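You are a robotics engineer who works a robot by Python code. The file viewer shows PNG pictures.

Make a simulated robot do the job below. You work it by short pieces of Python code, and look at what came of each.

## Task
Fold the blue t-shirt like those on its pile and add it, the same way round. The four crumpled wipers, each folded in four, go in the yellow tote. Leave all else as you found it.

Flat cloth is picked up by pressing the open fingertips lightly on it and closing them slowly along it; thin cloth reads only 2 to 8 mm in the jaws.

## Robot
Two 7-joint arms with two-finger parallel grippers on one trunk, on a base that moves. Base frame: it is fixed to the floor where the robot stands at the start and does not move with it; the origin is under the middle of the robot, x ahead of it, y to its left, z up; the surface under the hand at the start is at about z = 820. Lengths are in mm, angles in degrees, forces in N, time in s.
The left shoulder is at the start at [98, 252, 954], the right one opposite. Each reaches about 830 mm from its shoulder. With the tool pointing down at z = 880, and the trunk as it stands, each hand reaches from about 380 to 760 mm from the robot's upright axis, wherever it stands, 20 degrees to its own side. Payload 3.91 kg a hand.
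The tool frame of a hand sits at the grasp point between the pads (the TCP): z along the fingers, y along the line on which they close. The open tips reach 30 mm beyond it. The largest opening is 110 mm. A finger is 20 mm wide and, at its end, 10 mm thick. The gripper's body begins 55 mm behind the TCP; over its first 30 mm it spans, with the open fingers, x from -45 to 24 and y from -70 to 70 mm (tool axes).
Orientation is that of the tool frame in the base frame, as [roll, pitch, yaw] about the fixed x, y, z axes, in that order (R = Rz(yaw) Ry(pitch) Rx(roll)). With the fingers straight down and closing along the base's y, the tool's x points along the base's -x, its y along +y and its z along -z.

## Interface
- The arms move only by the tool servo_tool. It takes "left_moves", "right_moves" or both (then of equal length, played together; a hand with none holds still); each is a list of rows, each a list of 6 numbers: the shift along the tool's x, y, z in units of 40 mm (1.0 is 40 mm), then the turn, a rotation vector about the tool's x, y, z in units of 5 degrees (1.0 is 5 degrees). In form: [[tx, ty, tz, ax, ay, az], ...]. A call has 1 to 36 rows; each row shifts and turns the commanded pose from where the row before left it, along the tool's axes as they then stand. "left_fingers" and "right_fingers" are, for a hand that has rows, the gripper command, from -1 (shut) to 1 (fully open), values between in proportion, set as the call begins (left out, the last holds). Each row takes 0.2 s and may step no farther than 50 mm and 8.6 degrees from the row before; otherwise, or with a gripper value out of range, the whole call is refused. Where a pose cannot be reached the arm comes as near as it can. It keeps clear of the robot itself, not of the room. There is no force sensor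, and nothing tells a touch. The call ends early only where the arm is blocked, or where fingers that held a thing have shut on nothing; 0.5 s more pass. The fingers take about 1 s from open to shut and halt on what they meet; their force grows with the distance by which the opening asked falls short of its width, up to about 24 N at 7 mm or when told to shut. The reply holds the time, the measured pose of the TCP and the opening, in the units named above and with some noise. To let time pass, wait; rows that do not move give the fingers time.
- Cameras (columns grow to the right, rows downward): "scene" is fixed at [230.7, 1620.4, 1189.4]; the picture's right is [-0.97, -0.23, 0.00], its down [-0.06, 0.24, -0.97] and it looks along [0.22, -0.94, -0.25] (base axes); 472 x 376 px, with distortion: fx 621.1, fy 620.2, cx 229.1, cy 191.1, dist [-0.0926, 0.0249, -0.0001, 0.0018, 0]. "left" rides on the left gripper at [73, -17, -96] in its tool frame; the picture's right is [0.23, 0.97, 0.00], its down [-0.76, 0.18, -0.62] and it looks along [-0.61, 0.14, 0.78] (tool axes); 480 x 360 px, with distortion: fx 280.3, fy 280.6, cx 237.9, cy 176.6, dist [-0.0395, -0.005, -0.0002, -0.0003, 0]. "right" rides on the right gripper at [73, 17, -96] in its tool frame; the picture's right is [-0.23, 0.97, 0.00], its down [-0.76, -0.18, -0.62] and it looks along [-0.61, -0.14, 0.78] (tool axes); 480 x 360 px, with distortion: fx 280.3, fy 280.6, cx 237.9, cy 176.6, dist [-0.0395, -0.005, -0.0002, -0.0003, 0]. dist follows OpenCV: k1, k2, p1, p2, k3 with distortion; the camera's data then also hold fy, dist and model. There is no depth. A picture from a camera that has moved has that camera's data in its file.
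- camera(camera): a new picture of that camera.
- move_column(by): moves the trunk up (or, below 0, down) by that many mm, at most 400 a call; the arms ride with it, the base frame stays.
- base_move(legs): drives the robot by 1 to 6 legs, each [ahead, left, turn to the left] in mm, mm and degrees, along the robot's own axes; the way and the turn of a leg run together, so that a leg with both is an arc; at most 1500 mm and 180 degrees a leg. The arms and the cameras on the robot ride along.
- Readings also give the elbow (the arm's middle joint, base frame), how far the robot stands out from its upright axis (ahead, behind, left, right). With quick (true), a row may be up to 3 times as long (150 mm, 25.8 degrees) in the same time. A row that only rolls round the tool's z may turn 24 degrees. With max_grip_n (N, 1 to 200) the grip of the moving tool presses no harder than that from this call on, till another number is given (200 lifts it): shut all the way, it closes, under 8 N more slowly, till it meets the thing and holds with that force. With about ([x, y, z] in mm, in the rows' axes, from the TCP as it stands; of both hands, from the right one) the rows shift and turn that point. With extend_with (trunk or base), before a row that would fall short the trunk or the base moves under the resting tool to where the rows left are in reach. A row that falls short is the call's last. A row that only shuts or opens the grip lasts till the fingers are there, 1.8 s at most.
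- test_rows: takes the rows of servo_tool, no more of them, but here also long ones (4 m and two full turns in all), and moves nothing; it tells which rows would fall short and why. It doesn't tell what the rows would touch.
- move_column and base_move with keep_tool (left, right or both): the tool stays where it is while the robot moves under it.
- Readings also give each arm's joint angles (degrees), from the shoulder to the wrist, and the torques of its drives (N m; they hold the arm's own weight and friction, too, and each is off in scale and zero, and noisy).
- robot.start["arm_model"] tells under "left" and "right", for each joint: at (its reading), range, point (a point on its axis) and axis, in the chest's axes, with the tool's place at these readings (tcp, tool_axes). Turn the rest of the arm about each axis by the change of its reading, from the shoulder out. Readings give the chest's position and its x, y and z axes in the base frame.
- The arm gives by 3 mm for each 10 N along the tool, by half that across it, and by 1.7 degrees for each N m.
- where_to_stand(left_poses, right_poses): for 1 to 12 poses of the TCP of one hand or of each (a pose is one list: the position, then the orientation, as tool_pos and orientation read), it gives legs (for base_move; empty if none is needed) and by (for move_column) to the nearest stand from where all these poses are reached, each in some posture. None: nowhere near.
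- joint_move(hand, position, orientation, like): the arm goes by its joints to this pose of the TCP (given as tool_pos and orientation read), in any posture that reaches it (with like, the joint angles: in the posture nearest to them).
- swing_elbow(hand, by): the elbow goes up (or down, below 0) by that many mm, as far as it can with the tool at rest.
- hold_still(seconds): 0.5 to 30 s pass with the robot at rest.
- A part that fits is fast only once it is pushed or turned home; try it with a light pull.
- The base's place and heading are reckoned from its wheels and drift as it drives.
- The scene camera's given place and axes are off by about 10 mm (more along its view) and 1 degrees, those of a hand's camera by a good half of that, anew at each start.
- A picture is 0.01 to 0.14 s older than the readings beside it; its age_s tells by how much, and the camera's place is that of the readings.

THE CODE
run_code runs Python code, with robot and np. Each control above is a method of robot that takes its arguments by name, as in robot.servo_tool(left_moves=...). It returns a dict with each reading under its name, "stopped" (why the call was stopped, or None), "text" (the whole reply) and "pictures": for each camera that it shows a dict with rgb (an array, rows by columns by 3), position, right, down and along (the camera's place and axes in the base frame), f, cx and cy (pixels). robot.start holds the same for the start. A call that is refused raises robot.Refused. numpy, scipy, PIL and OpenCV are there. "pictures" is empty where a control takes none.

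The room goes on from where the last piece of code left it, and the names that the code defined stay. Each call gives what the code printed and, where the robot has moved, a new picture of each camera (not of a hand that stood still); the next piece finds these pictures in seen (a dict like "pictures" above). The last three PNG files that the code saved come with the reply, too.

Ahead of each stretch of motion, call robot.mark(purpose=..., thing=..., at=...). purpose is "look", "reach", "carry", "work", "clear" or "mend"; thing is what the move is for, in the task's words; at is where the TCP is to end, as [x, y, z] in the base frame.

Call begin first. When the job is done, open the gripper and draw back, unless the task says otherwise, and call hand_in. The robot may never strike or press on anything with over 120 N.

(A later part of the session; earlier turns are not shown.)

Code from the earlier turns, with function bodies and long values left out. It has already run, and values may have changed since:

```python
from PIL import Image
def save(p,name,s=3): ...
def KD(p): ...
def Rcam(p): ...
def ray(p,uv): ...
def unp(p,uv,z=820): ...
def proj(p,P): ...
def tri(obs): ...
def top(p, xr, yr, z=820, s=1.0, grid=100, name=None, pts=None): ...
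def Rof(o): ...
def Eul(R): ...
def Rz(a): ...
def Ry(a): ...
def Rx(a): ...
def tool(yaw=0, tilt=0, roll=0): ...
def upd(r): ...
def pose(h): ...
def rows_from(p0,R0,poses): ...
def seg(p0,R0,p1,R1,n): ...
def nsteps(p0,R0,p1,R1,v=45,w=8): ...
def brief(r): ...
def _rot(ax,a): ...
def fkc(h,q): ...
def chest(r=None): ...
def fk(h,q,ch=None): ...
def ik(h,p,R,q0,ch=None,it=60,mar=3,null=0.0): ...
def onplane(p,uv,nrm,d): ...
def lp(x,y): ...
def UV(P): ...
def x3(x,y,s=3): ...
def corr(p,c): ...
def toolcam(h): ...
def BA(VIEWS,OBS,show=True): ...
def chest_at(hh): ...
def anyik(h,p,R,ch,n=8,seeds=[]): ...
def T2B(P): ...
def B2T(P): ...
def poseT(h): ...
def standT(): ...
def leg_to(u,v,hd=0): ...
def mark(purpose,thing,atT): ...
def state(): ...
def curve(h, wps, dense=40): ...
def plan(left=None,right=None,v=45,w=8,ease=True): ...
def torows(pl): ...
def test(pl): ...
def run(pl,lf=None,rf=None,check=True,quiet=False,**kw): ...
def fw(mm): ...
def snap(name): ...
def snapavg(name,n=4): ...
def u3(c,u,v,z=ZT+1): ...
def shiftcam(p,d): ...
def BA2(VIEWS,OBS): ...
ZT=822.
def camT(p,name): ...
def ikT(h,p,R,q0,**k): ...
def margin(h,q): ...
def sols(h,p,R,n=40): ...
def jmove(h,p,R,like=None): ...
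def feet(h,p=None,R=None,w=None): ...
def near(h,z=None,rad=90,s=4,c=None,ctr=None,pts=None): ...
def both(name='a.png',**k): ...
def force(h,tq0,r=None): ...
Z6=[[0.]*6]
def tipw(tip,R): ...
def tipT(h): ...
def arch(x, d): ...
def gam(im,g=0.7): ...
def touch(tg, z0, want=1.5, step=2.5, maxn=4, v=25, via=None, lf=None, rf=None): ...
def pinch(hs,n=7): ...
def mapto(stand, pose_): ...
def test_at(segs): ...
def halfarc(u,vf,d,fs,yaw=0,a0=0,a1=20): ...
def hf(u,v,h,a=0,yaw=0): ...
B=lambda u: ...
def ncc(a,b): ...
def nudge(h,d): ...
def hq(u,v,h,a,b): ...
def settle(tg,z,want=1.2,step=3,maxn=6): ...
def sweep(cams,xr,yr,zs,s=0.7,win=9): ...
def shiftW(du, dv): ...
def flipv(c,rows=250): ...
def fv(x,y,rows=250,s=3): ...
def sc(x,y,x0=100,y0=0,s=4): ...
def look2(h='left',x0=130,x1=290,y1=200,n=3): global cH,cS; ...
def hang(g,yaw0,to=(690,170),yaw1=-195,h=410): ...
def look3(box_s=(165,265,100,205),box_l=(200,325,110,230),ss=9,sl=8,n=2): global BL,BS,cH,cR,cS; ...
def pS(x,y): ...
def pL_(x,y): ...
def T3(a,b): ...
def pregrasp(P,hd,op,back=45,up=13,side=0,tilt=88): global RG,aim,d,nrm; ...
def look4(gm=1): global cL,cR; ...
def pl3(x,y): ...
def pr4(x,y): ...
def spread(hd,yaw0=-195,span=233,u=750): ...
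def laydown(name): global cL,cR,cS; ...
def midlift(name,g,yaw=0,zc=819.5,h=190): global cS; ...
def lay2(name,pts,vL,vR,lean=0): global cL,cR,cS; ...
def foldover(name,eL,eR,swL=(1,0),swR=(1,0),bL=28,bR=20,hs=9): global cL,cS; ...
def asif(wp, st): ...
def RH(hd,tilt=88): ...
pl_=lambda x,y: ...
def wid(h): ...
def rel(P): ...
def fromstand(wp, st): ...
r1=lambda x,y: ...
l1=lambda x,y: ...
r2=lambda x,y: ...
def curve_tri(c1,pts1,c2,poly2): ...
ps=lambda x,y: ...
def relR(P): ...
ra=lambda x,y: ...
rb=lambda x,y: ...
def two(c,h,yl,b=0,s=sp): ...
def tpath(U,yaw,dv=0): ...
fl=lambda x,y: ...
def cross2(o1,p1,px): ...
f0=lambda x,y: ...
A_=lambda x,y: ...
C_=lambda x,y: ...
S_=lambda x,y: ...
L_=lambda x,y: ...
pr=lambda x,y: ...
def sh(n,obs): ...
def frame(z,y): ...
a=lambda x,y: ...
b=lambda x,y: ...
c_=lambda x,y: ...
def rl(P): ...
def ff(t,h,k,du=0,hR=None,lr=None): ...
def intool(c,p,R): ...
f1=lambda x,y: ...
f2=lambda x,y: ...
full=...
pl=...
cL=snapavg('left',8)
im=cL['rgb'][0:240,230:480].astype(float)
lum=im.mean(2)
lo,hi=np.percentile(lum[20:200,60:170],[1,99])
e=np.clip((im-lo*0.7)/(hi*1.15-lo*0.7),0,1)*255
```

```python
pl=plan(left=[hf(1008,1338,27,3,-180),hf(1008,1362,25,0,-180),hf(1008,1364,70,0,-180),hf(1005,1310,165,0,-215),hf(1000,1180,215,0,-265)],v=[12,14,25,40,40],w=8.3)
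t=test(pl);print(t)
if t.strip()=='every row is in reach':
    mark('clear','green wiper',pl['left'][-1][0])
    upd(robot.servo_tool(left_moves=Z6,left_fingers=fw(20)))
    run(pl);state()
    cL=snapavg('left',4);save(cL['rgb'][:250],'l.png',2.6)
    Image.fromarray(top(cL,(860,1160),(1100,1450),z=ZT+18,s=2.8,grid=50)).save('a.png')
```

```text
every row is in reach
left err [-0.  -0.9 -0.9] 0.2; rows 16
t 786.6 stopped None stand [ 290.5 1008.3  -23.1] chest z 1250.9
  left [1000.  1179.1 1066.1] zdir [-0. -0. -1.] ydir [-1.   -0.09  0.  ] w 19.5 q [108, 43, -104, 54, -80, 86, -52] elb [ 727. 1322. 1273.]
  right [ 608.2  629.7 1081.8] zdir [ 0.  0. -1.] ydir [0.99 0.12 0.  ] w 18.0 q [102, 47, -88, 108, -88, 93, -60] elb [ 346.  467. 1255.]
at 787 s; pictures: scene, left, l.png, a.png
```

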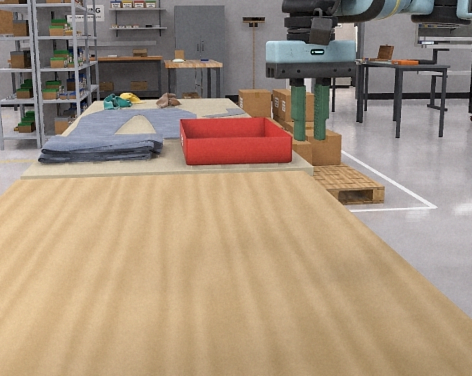

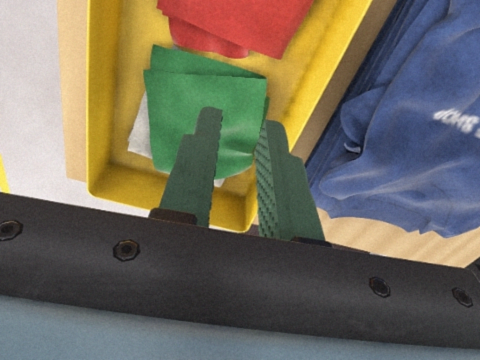

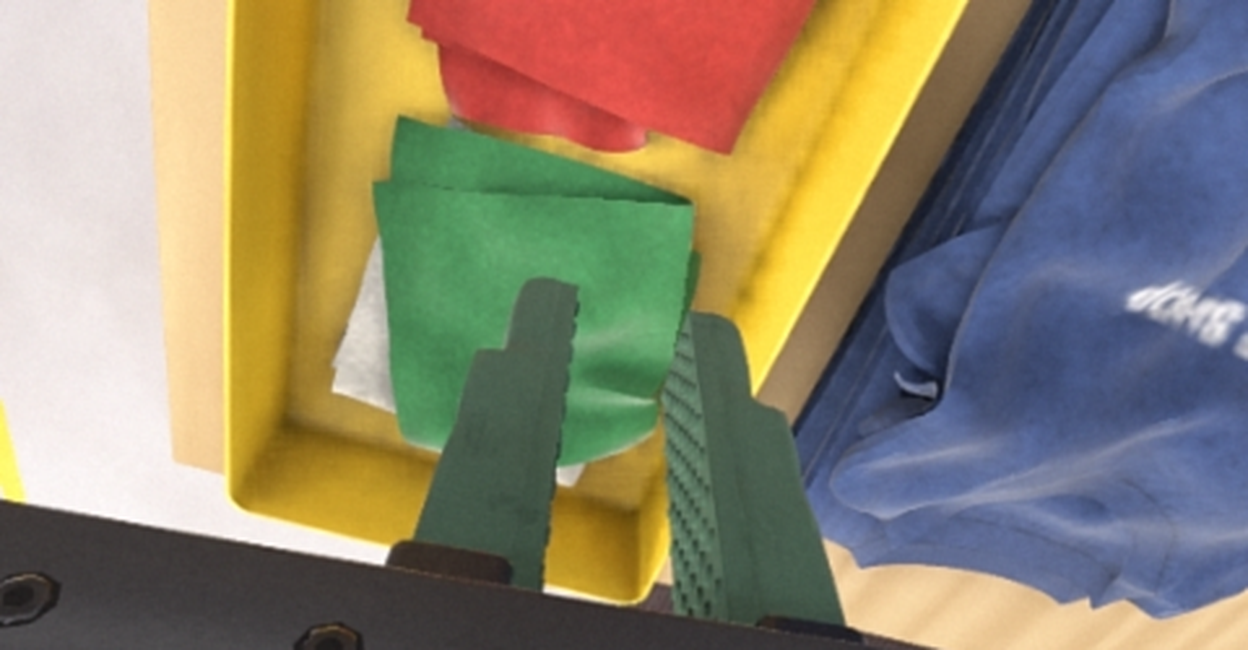

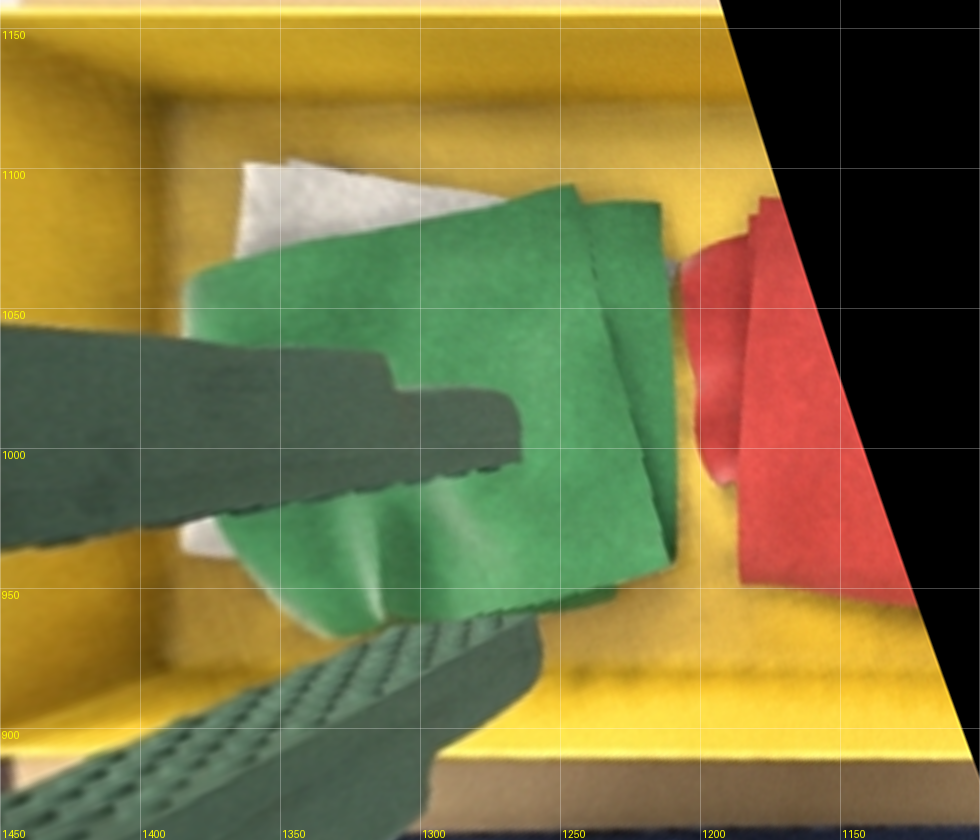

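```python
pl=plan(left=[hf(860,1100,300,0,-266),hf(690,1020,380,0,-268)],v=[40,35])
print(test(pl))
mark('clear','green wiper',pl['left'][-1][0])
run(pl,lf=fw(100));state()
cL=snapavg('left',5);save(gam(cL['rgb'][:250],0.9),'l.png',2.6)
Image.fromarray(gam(top(cL,(500,1160),(950,1450),z=ZT+70,s=1.9,grid=50),0.85)).save('a.png')
```

```text
every row is in reach
left err [0.4 0.4 0.1] 0.2; rows 12
t 789.5 stopped None stand [ 290.5 1008.3  -23.1] chest z 1250.8
  left [ 690.4 1020.4 1232.1] zdir [ 0.  0. -1.] ydir [-1.   -0.04 -0.  ] w 99.6 q [133, 42, -96, 115, -62, 94, 8] elb [ 696. 1326. 1386.]
  right [ 608.3  629.6 1081.5] zdir [ 0.  0. -1.] ydir [0.99 0.12 0.  ] w 18.0 q [102, 47, -88, 108, -88, 93, -60] elb [ 346.  467. 1254.]
at 790 s; pictures: scene, left, l.png, a.png
```

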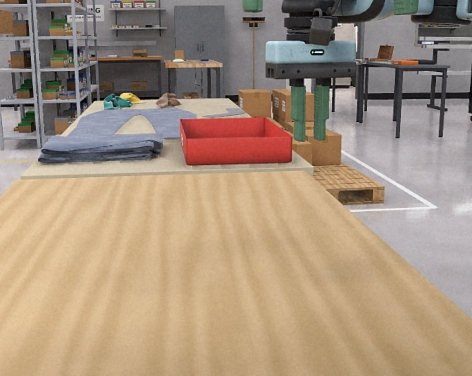

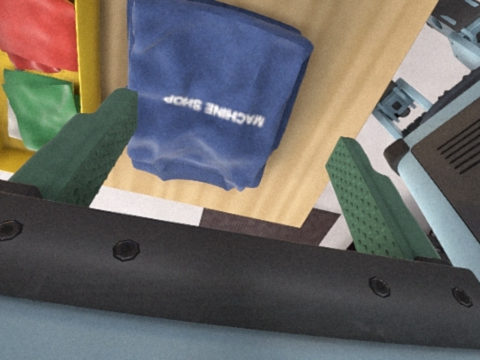

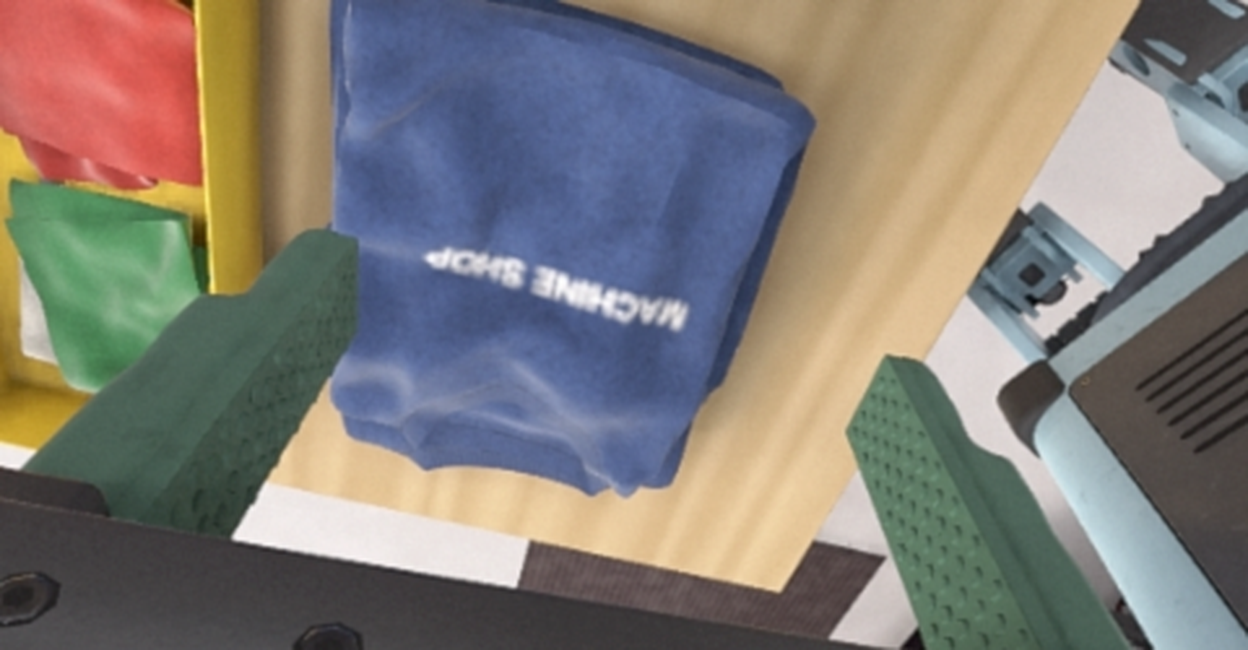

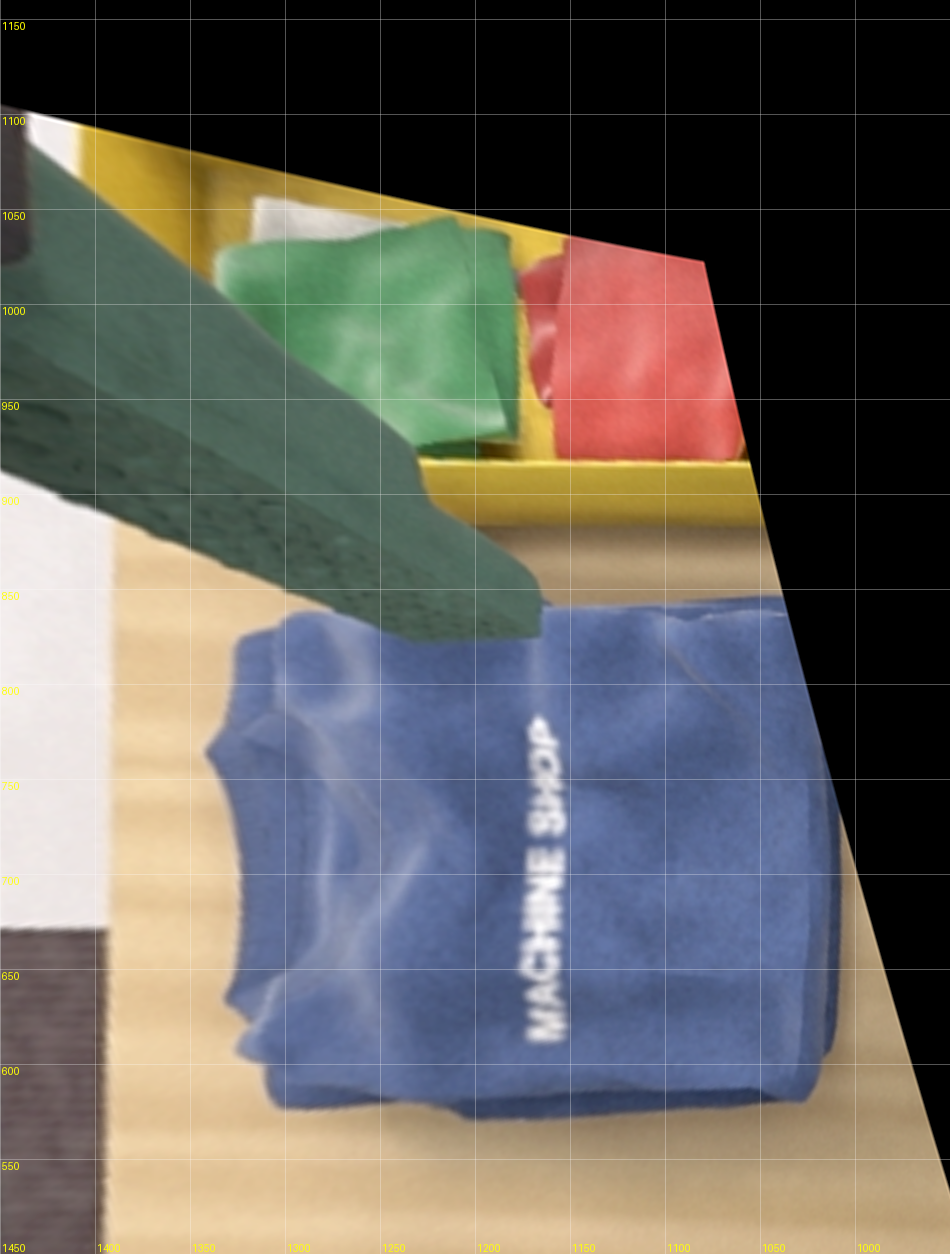

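```python
save(gam(cL['rgb'][0:170,0:110],1.1),'l.png',6.5)
cS=snapavg('scene',3);save(cS['rgb'],'s.png',2.2)
# heights of green corners from this view and the earlier plan view (camera then at about)
print(cL['position'])
c_prev_pos=np.array([1000.,1179.1,1066.1])+tool(-265)@np.array([73,-17,-96.])
for n,Q,px in (('top far corner',(1093,1246),(7/2.6,219/2.6)),('2nd layer corner',(1087,1214),(13/2.6,180/2.6)),('near corner',(959,1208),(190/2.6,215/2.6)),('fold far',(1055,1384),(85/2.6,392/2.6))):
    d1=np.r_[Q,ZT+18]-c_prev_pos;d1/=np.linalg.norm(d1);d2=ray(cL,px)[0]
    A=np.zeros((3,3));b=np.zeros(3)
    for o,d in((c_prev_pos,d1),(cL['position'],d2)):
        M=np.eye(3)-np.outer(d,d);A+=M;b+=M@o
    P=np.linalg.solve(A,b);print(n,P.round(0),'h',round(P[2]-ZT))
```

```text
[ 707.16102273  953.82306666 1326.02838344]
top far corner [1097. 1252.  824.] h 2
2nd layer corner [1091. 1222.  817.] h -5
near corner [ 957. 1210.  832.] h 10
fold far [1055. 1387.  837.] h 15
at 790 s; pictures: l.png, s.png
```

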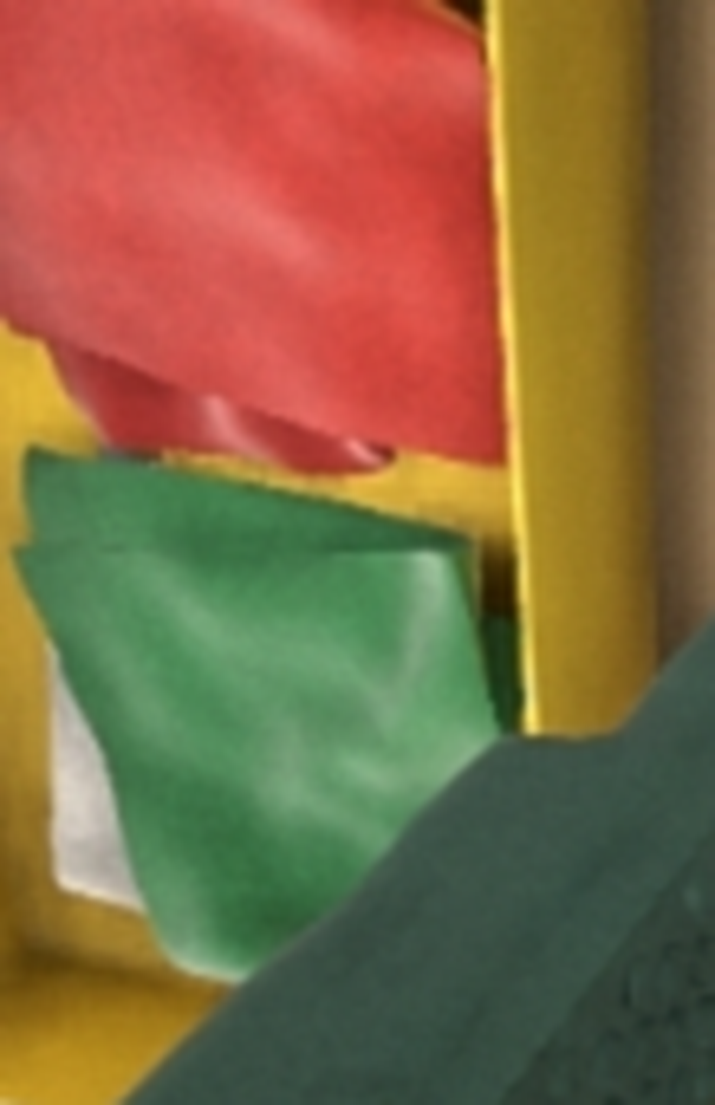

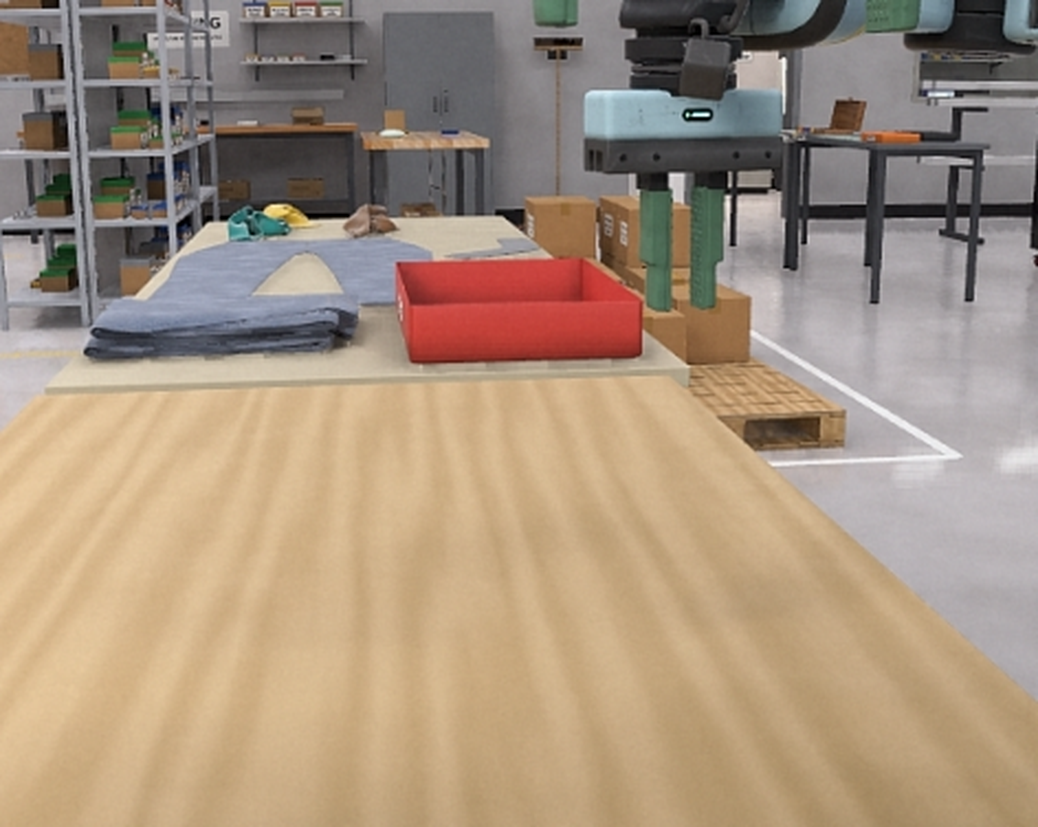

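```python
mark('clear','hands',poseT('right')[0])
upd(robot.servo_tool(right_moves=Z6,right_fingers=fw(100)));state()
```

```text
t 790.7 stopped None stand [ 290.5 1008.3  -23.1] chest z 1250.9
  left [ 690.1 1020.5 1232. ] zdir [ 0.  0. -1.] ydir [-1.   -0.04 -0.  ] w 99.6 q [133, 42, -96, 115, -62, 94, 8] elb [ 696. 1326. 1386.]
  right [ 608.2  629.7 1081.7] zdir [ 0.  0. -1.] ydir [0.99 0.12 0.  ] w 99.9 q [102, 47, -88, 108, -88, 93, -60] elb [ 346.  467. 1254.]
at 791 s; pictures: scene, right
```

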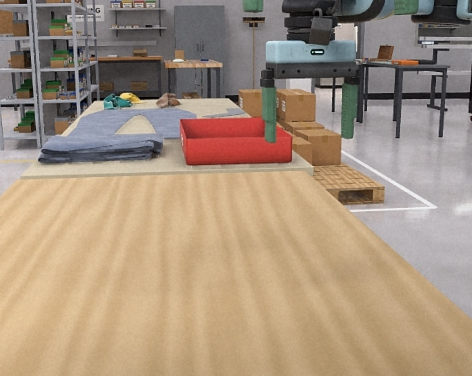

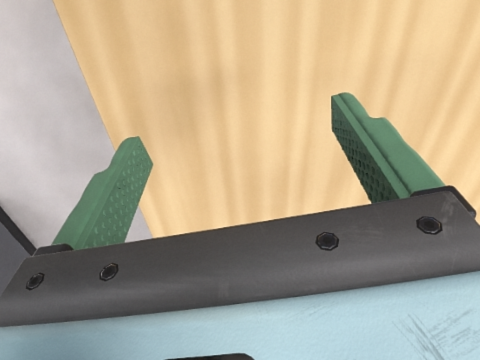

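Request:
hand_in()

```text
Handed in.
```

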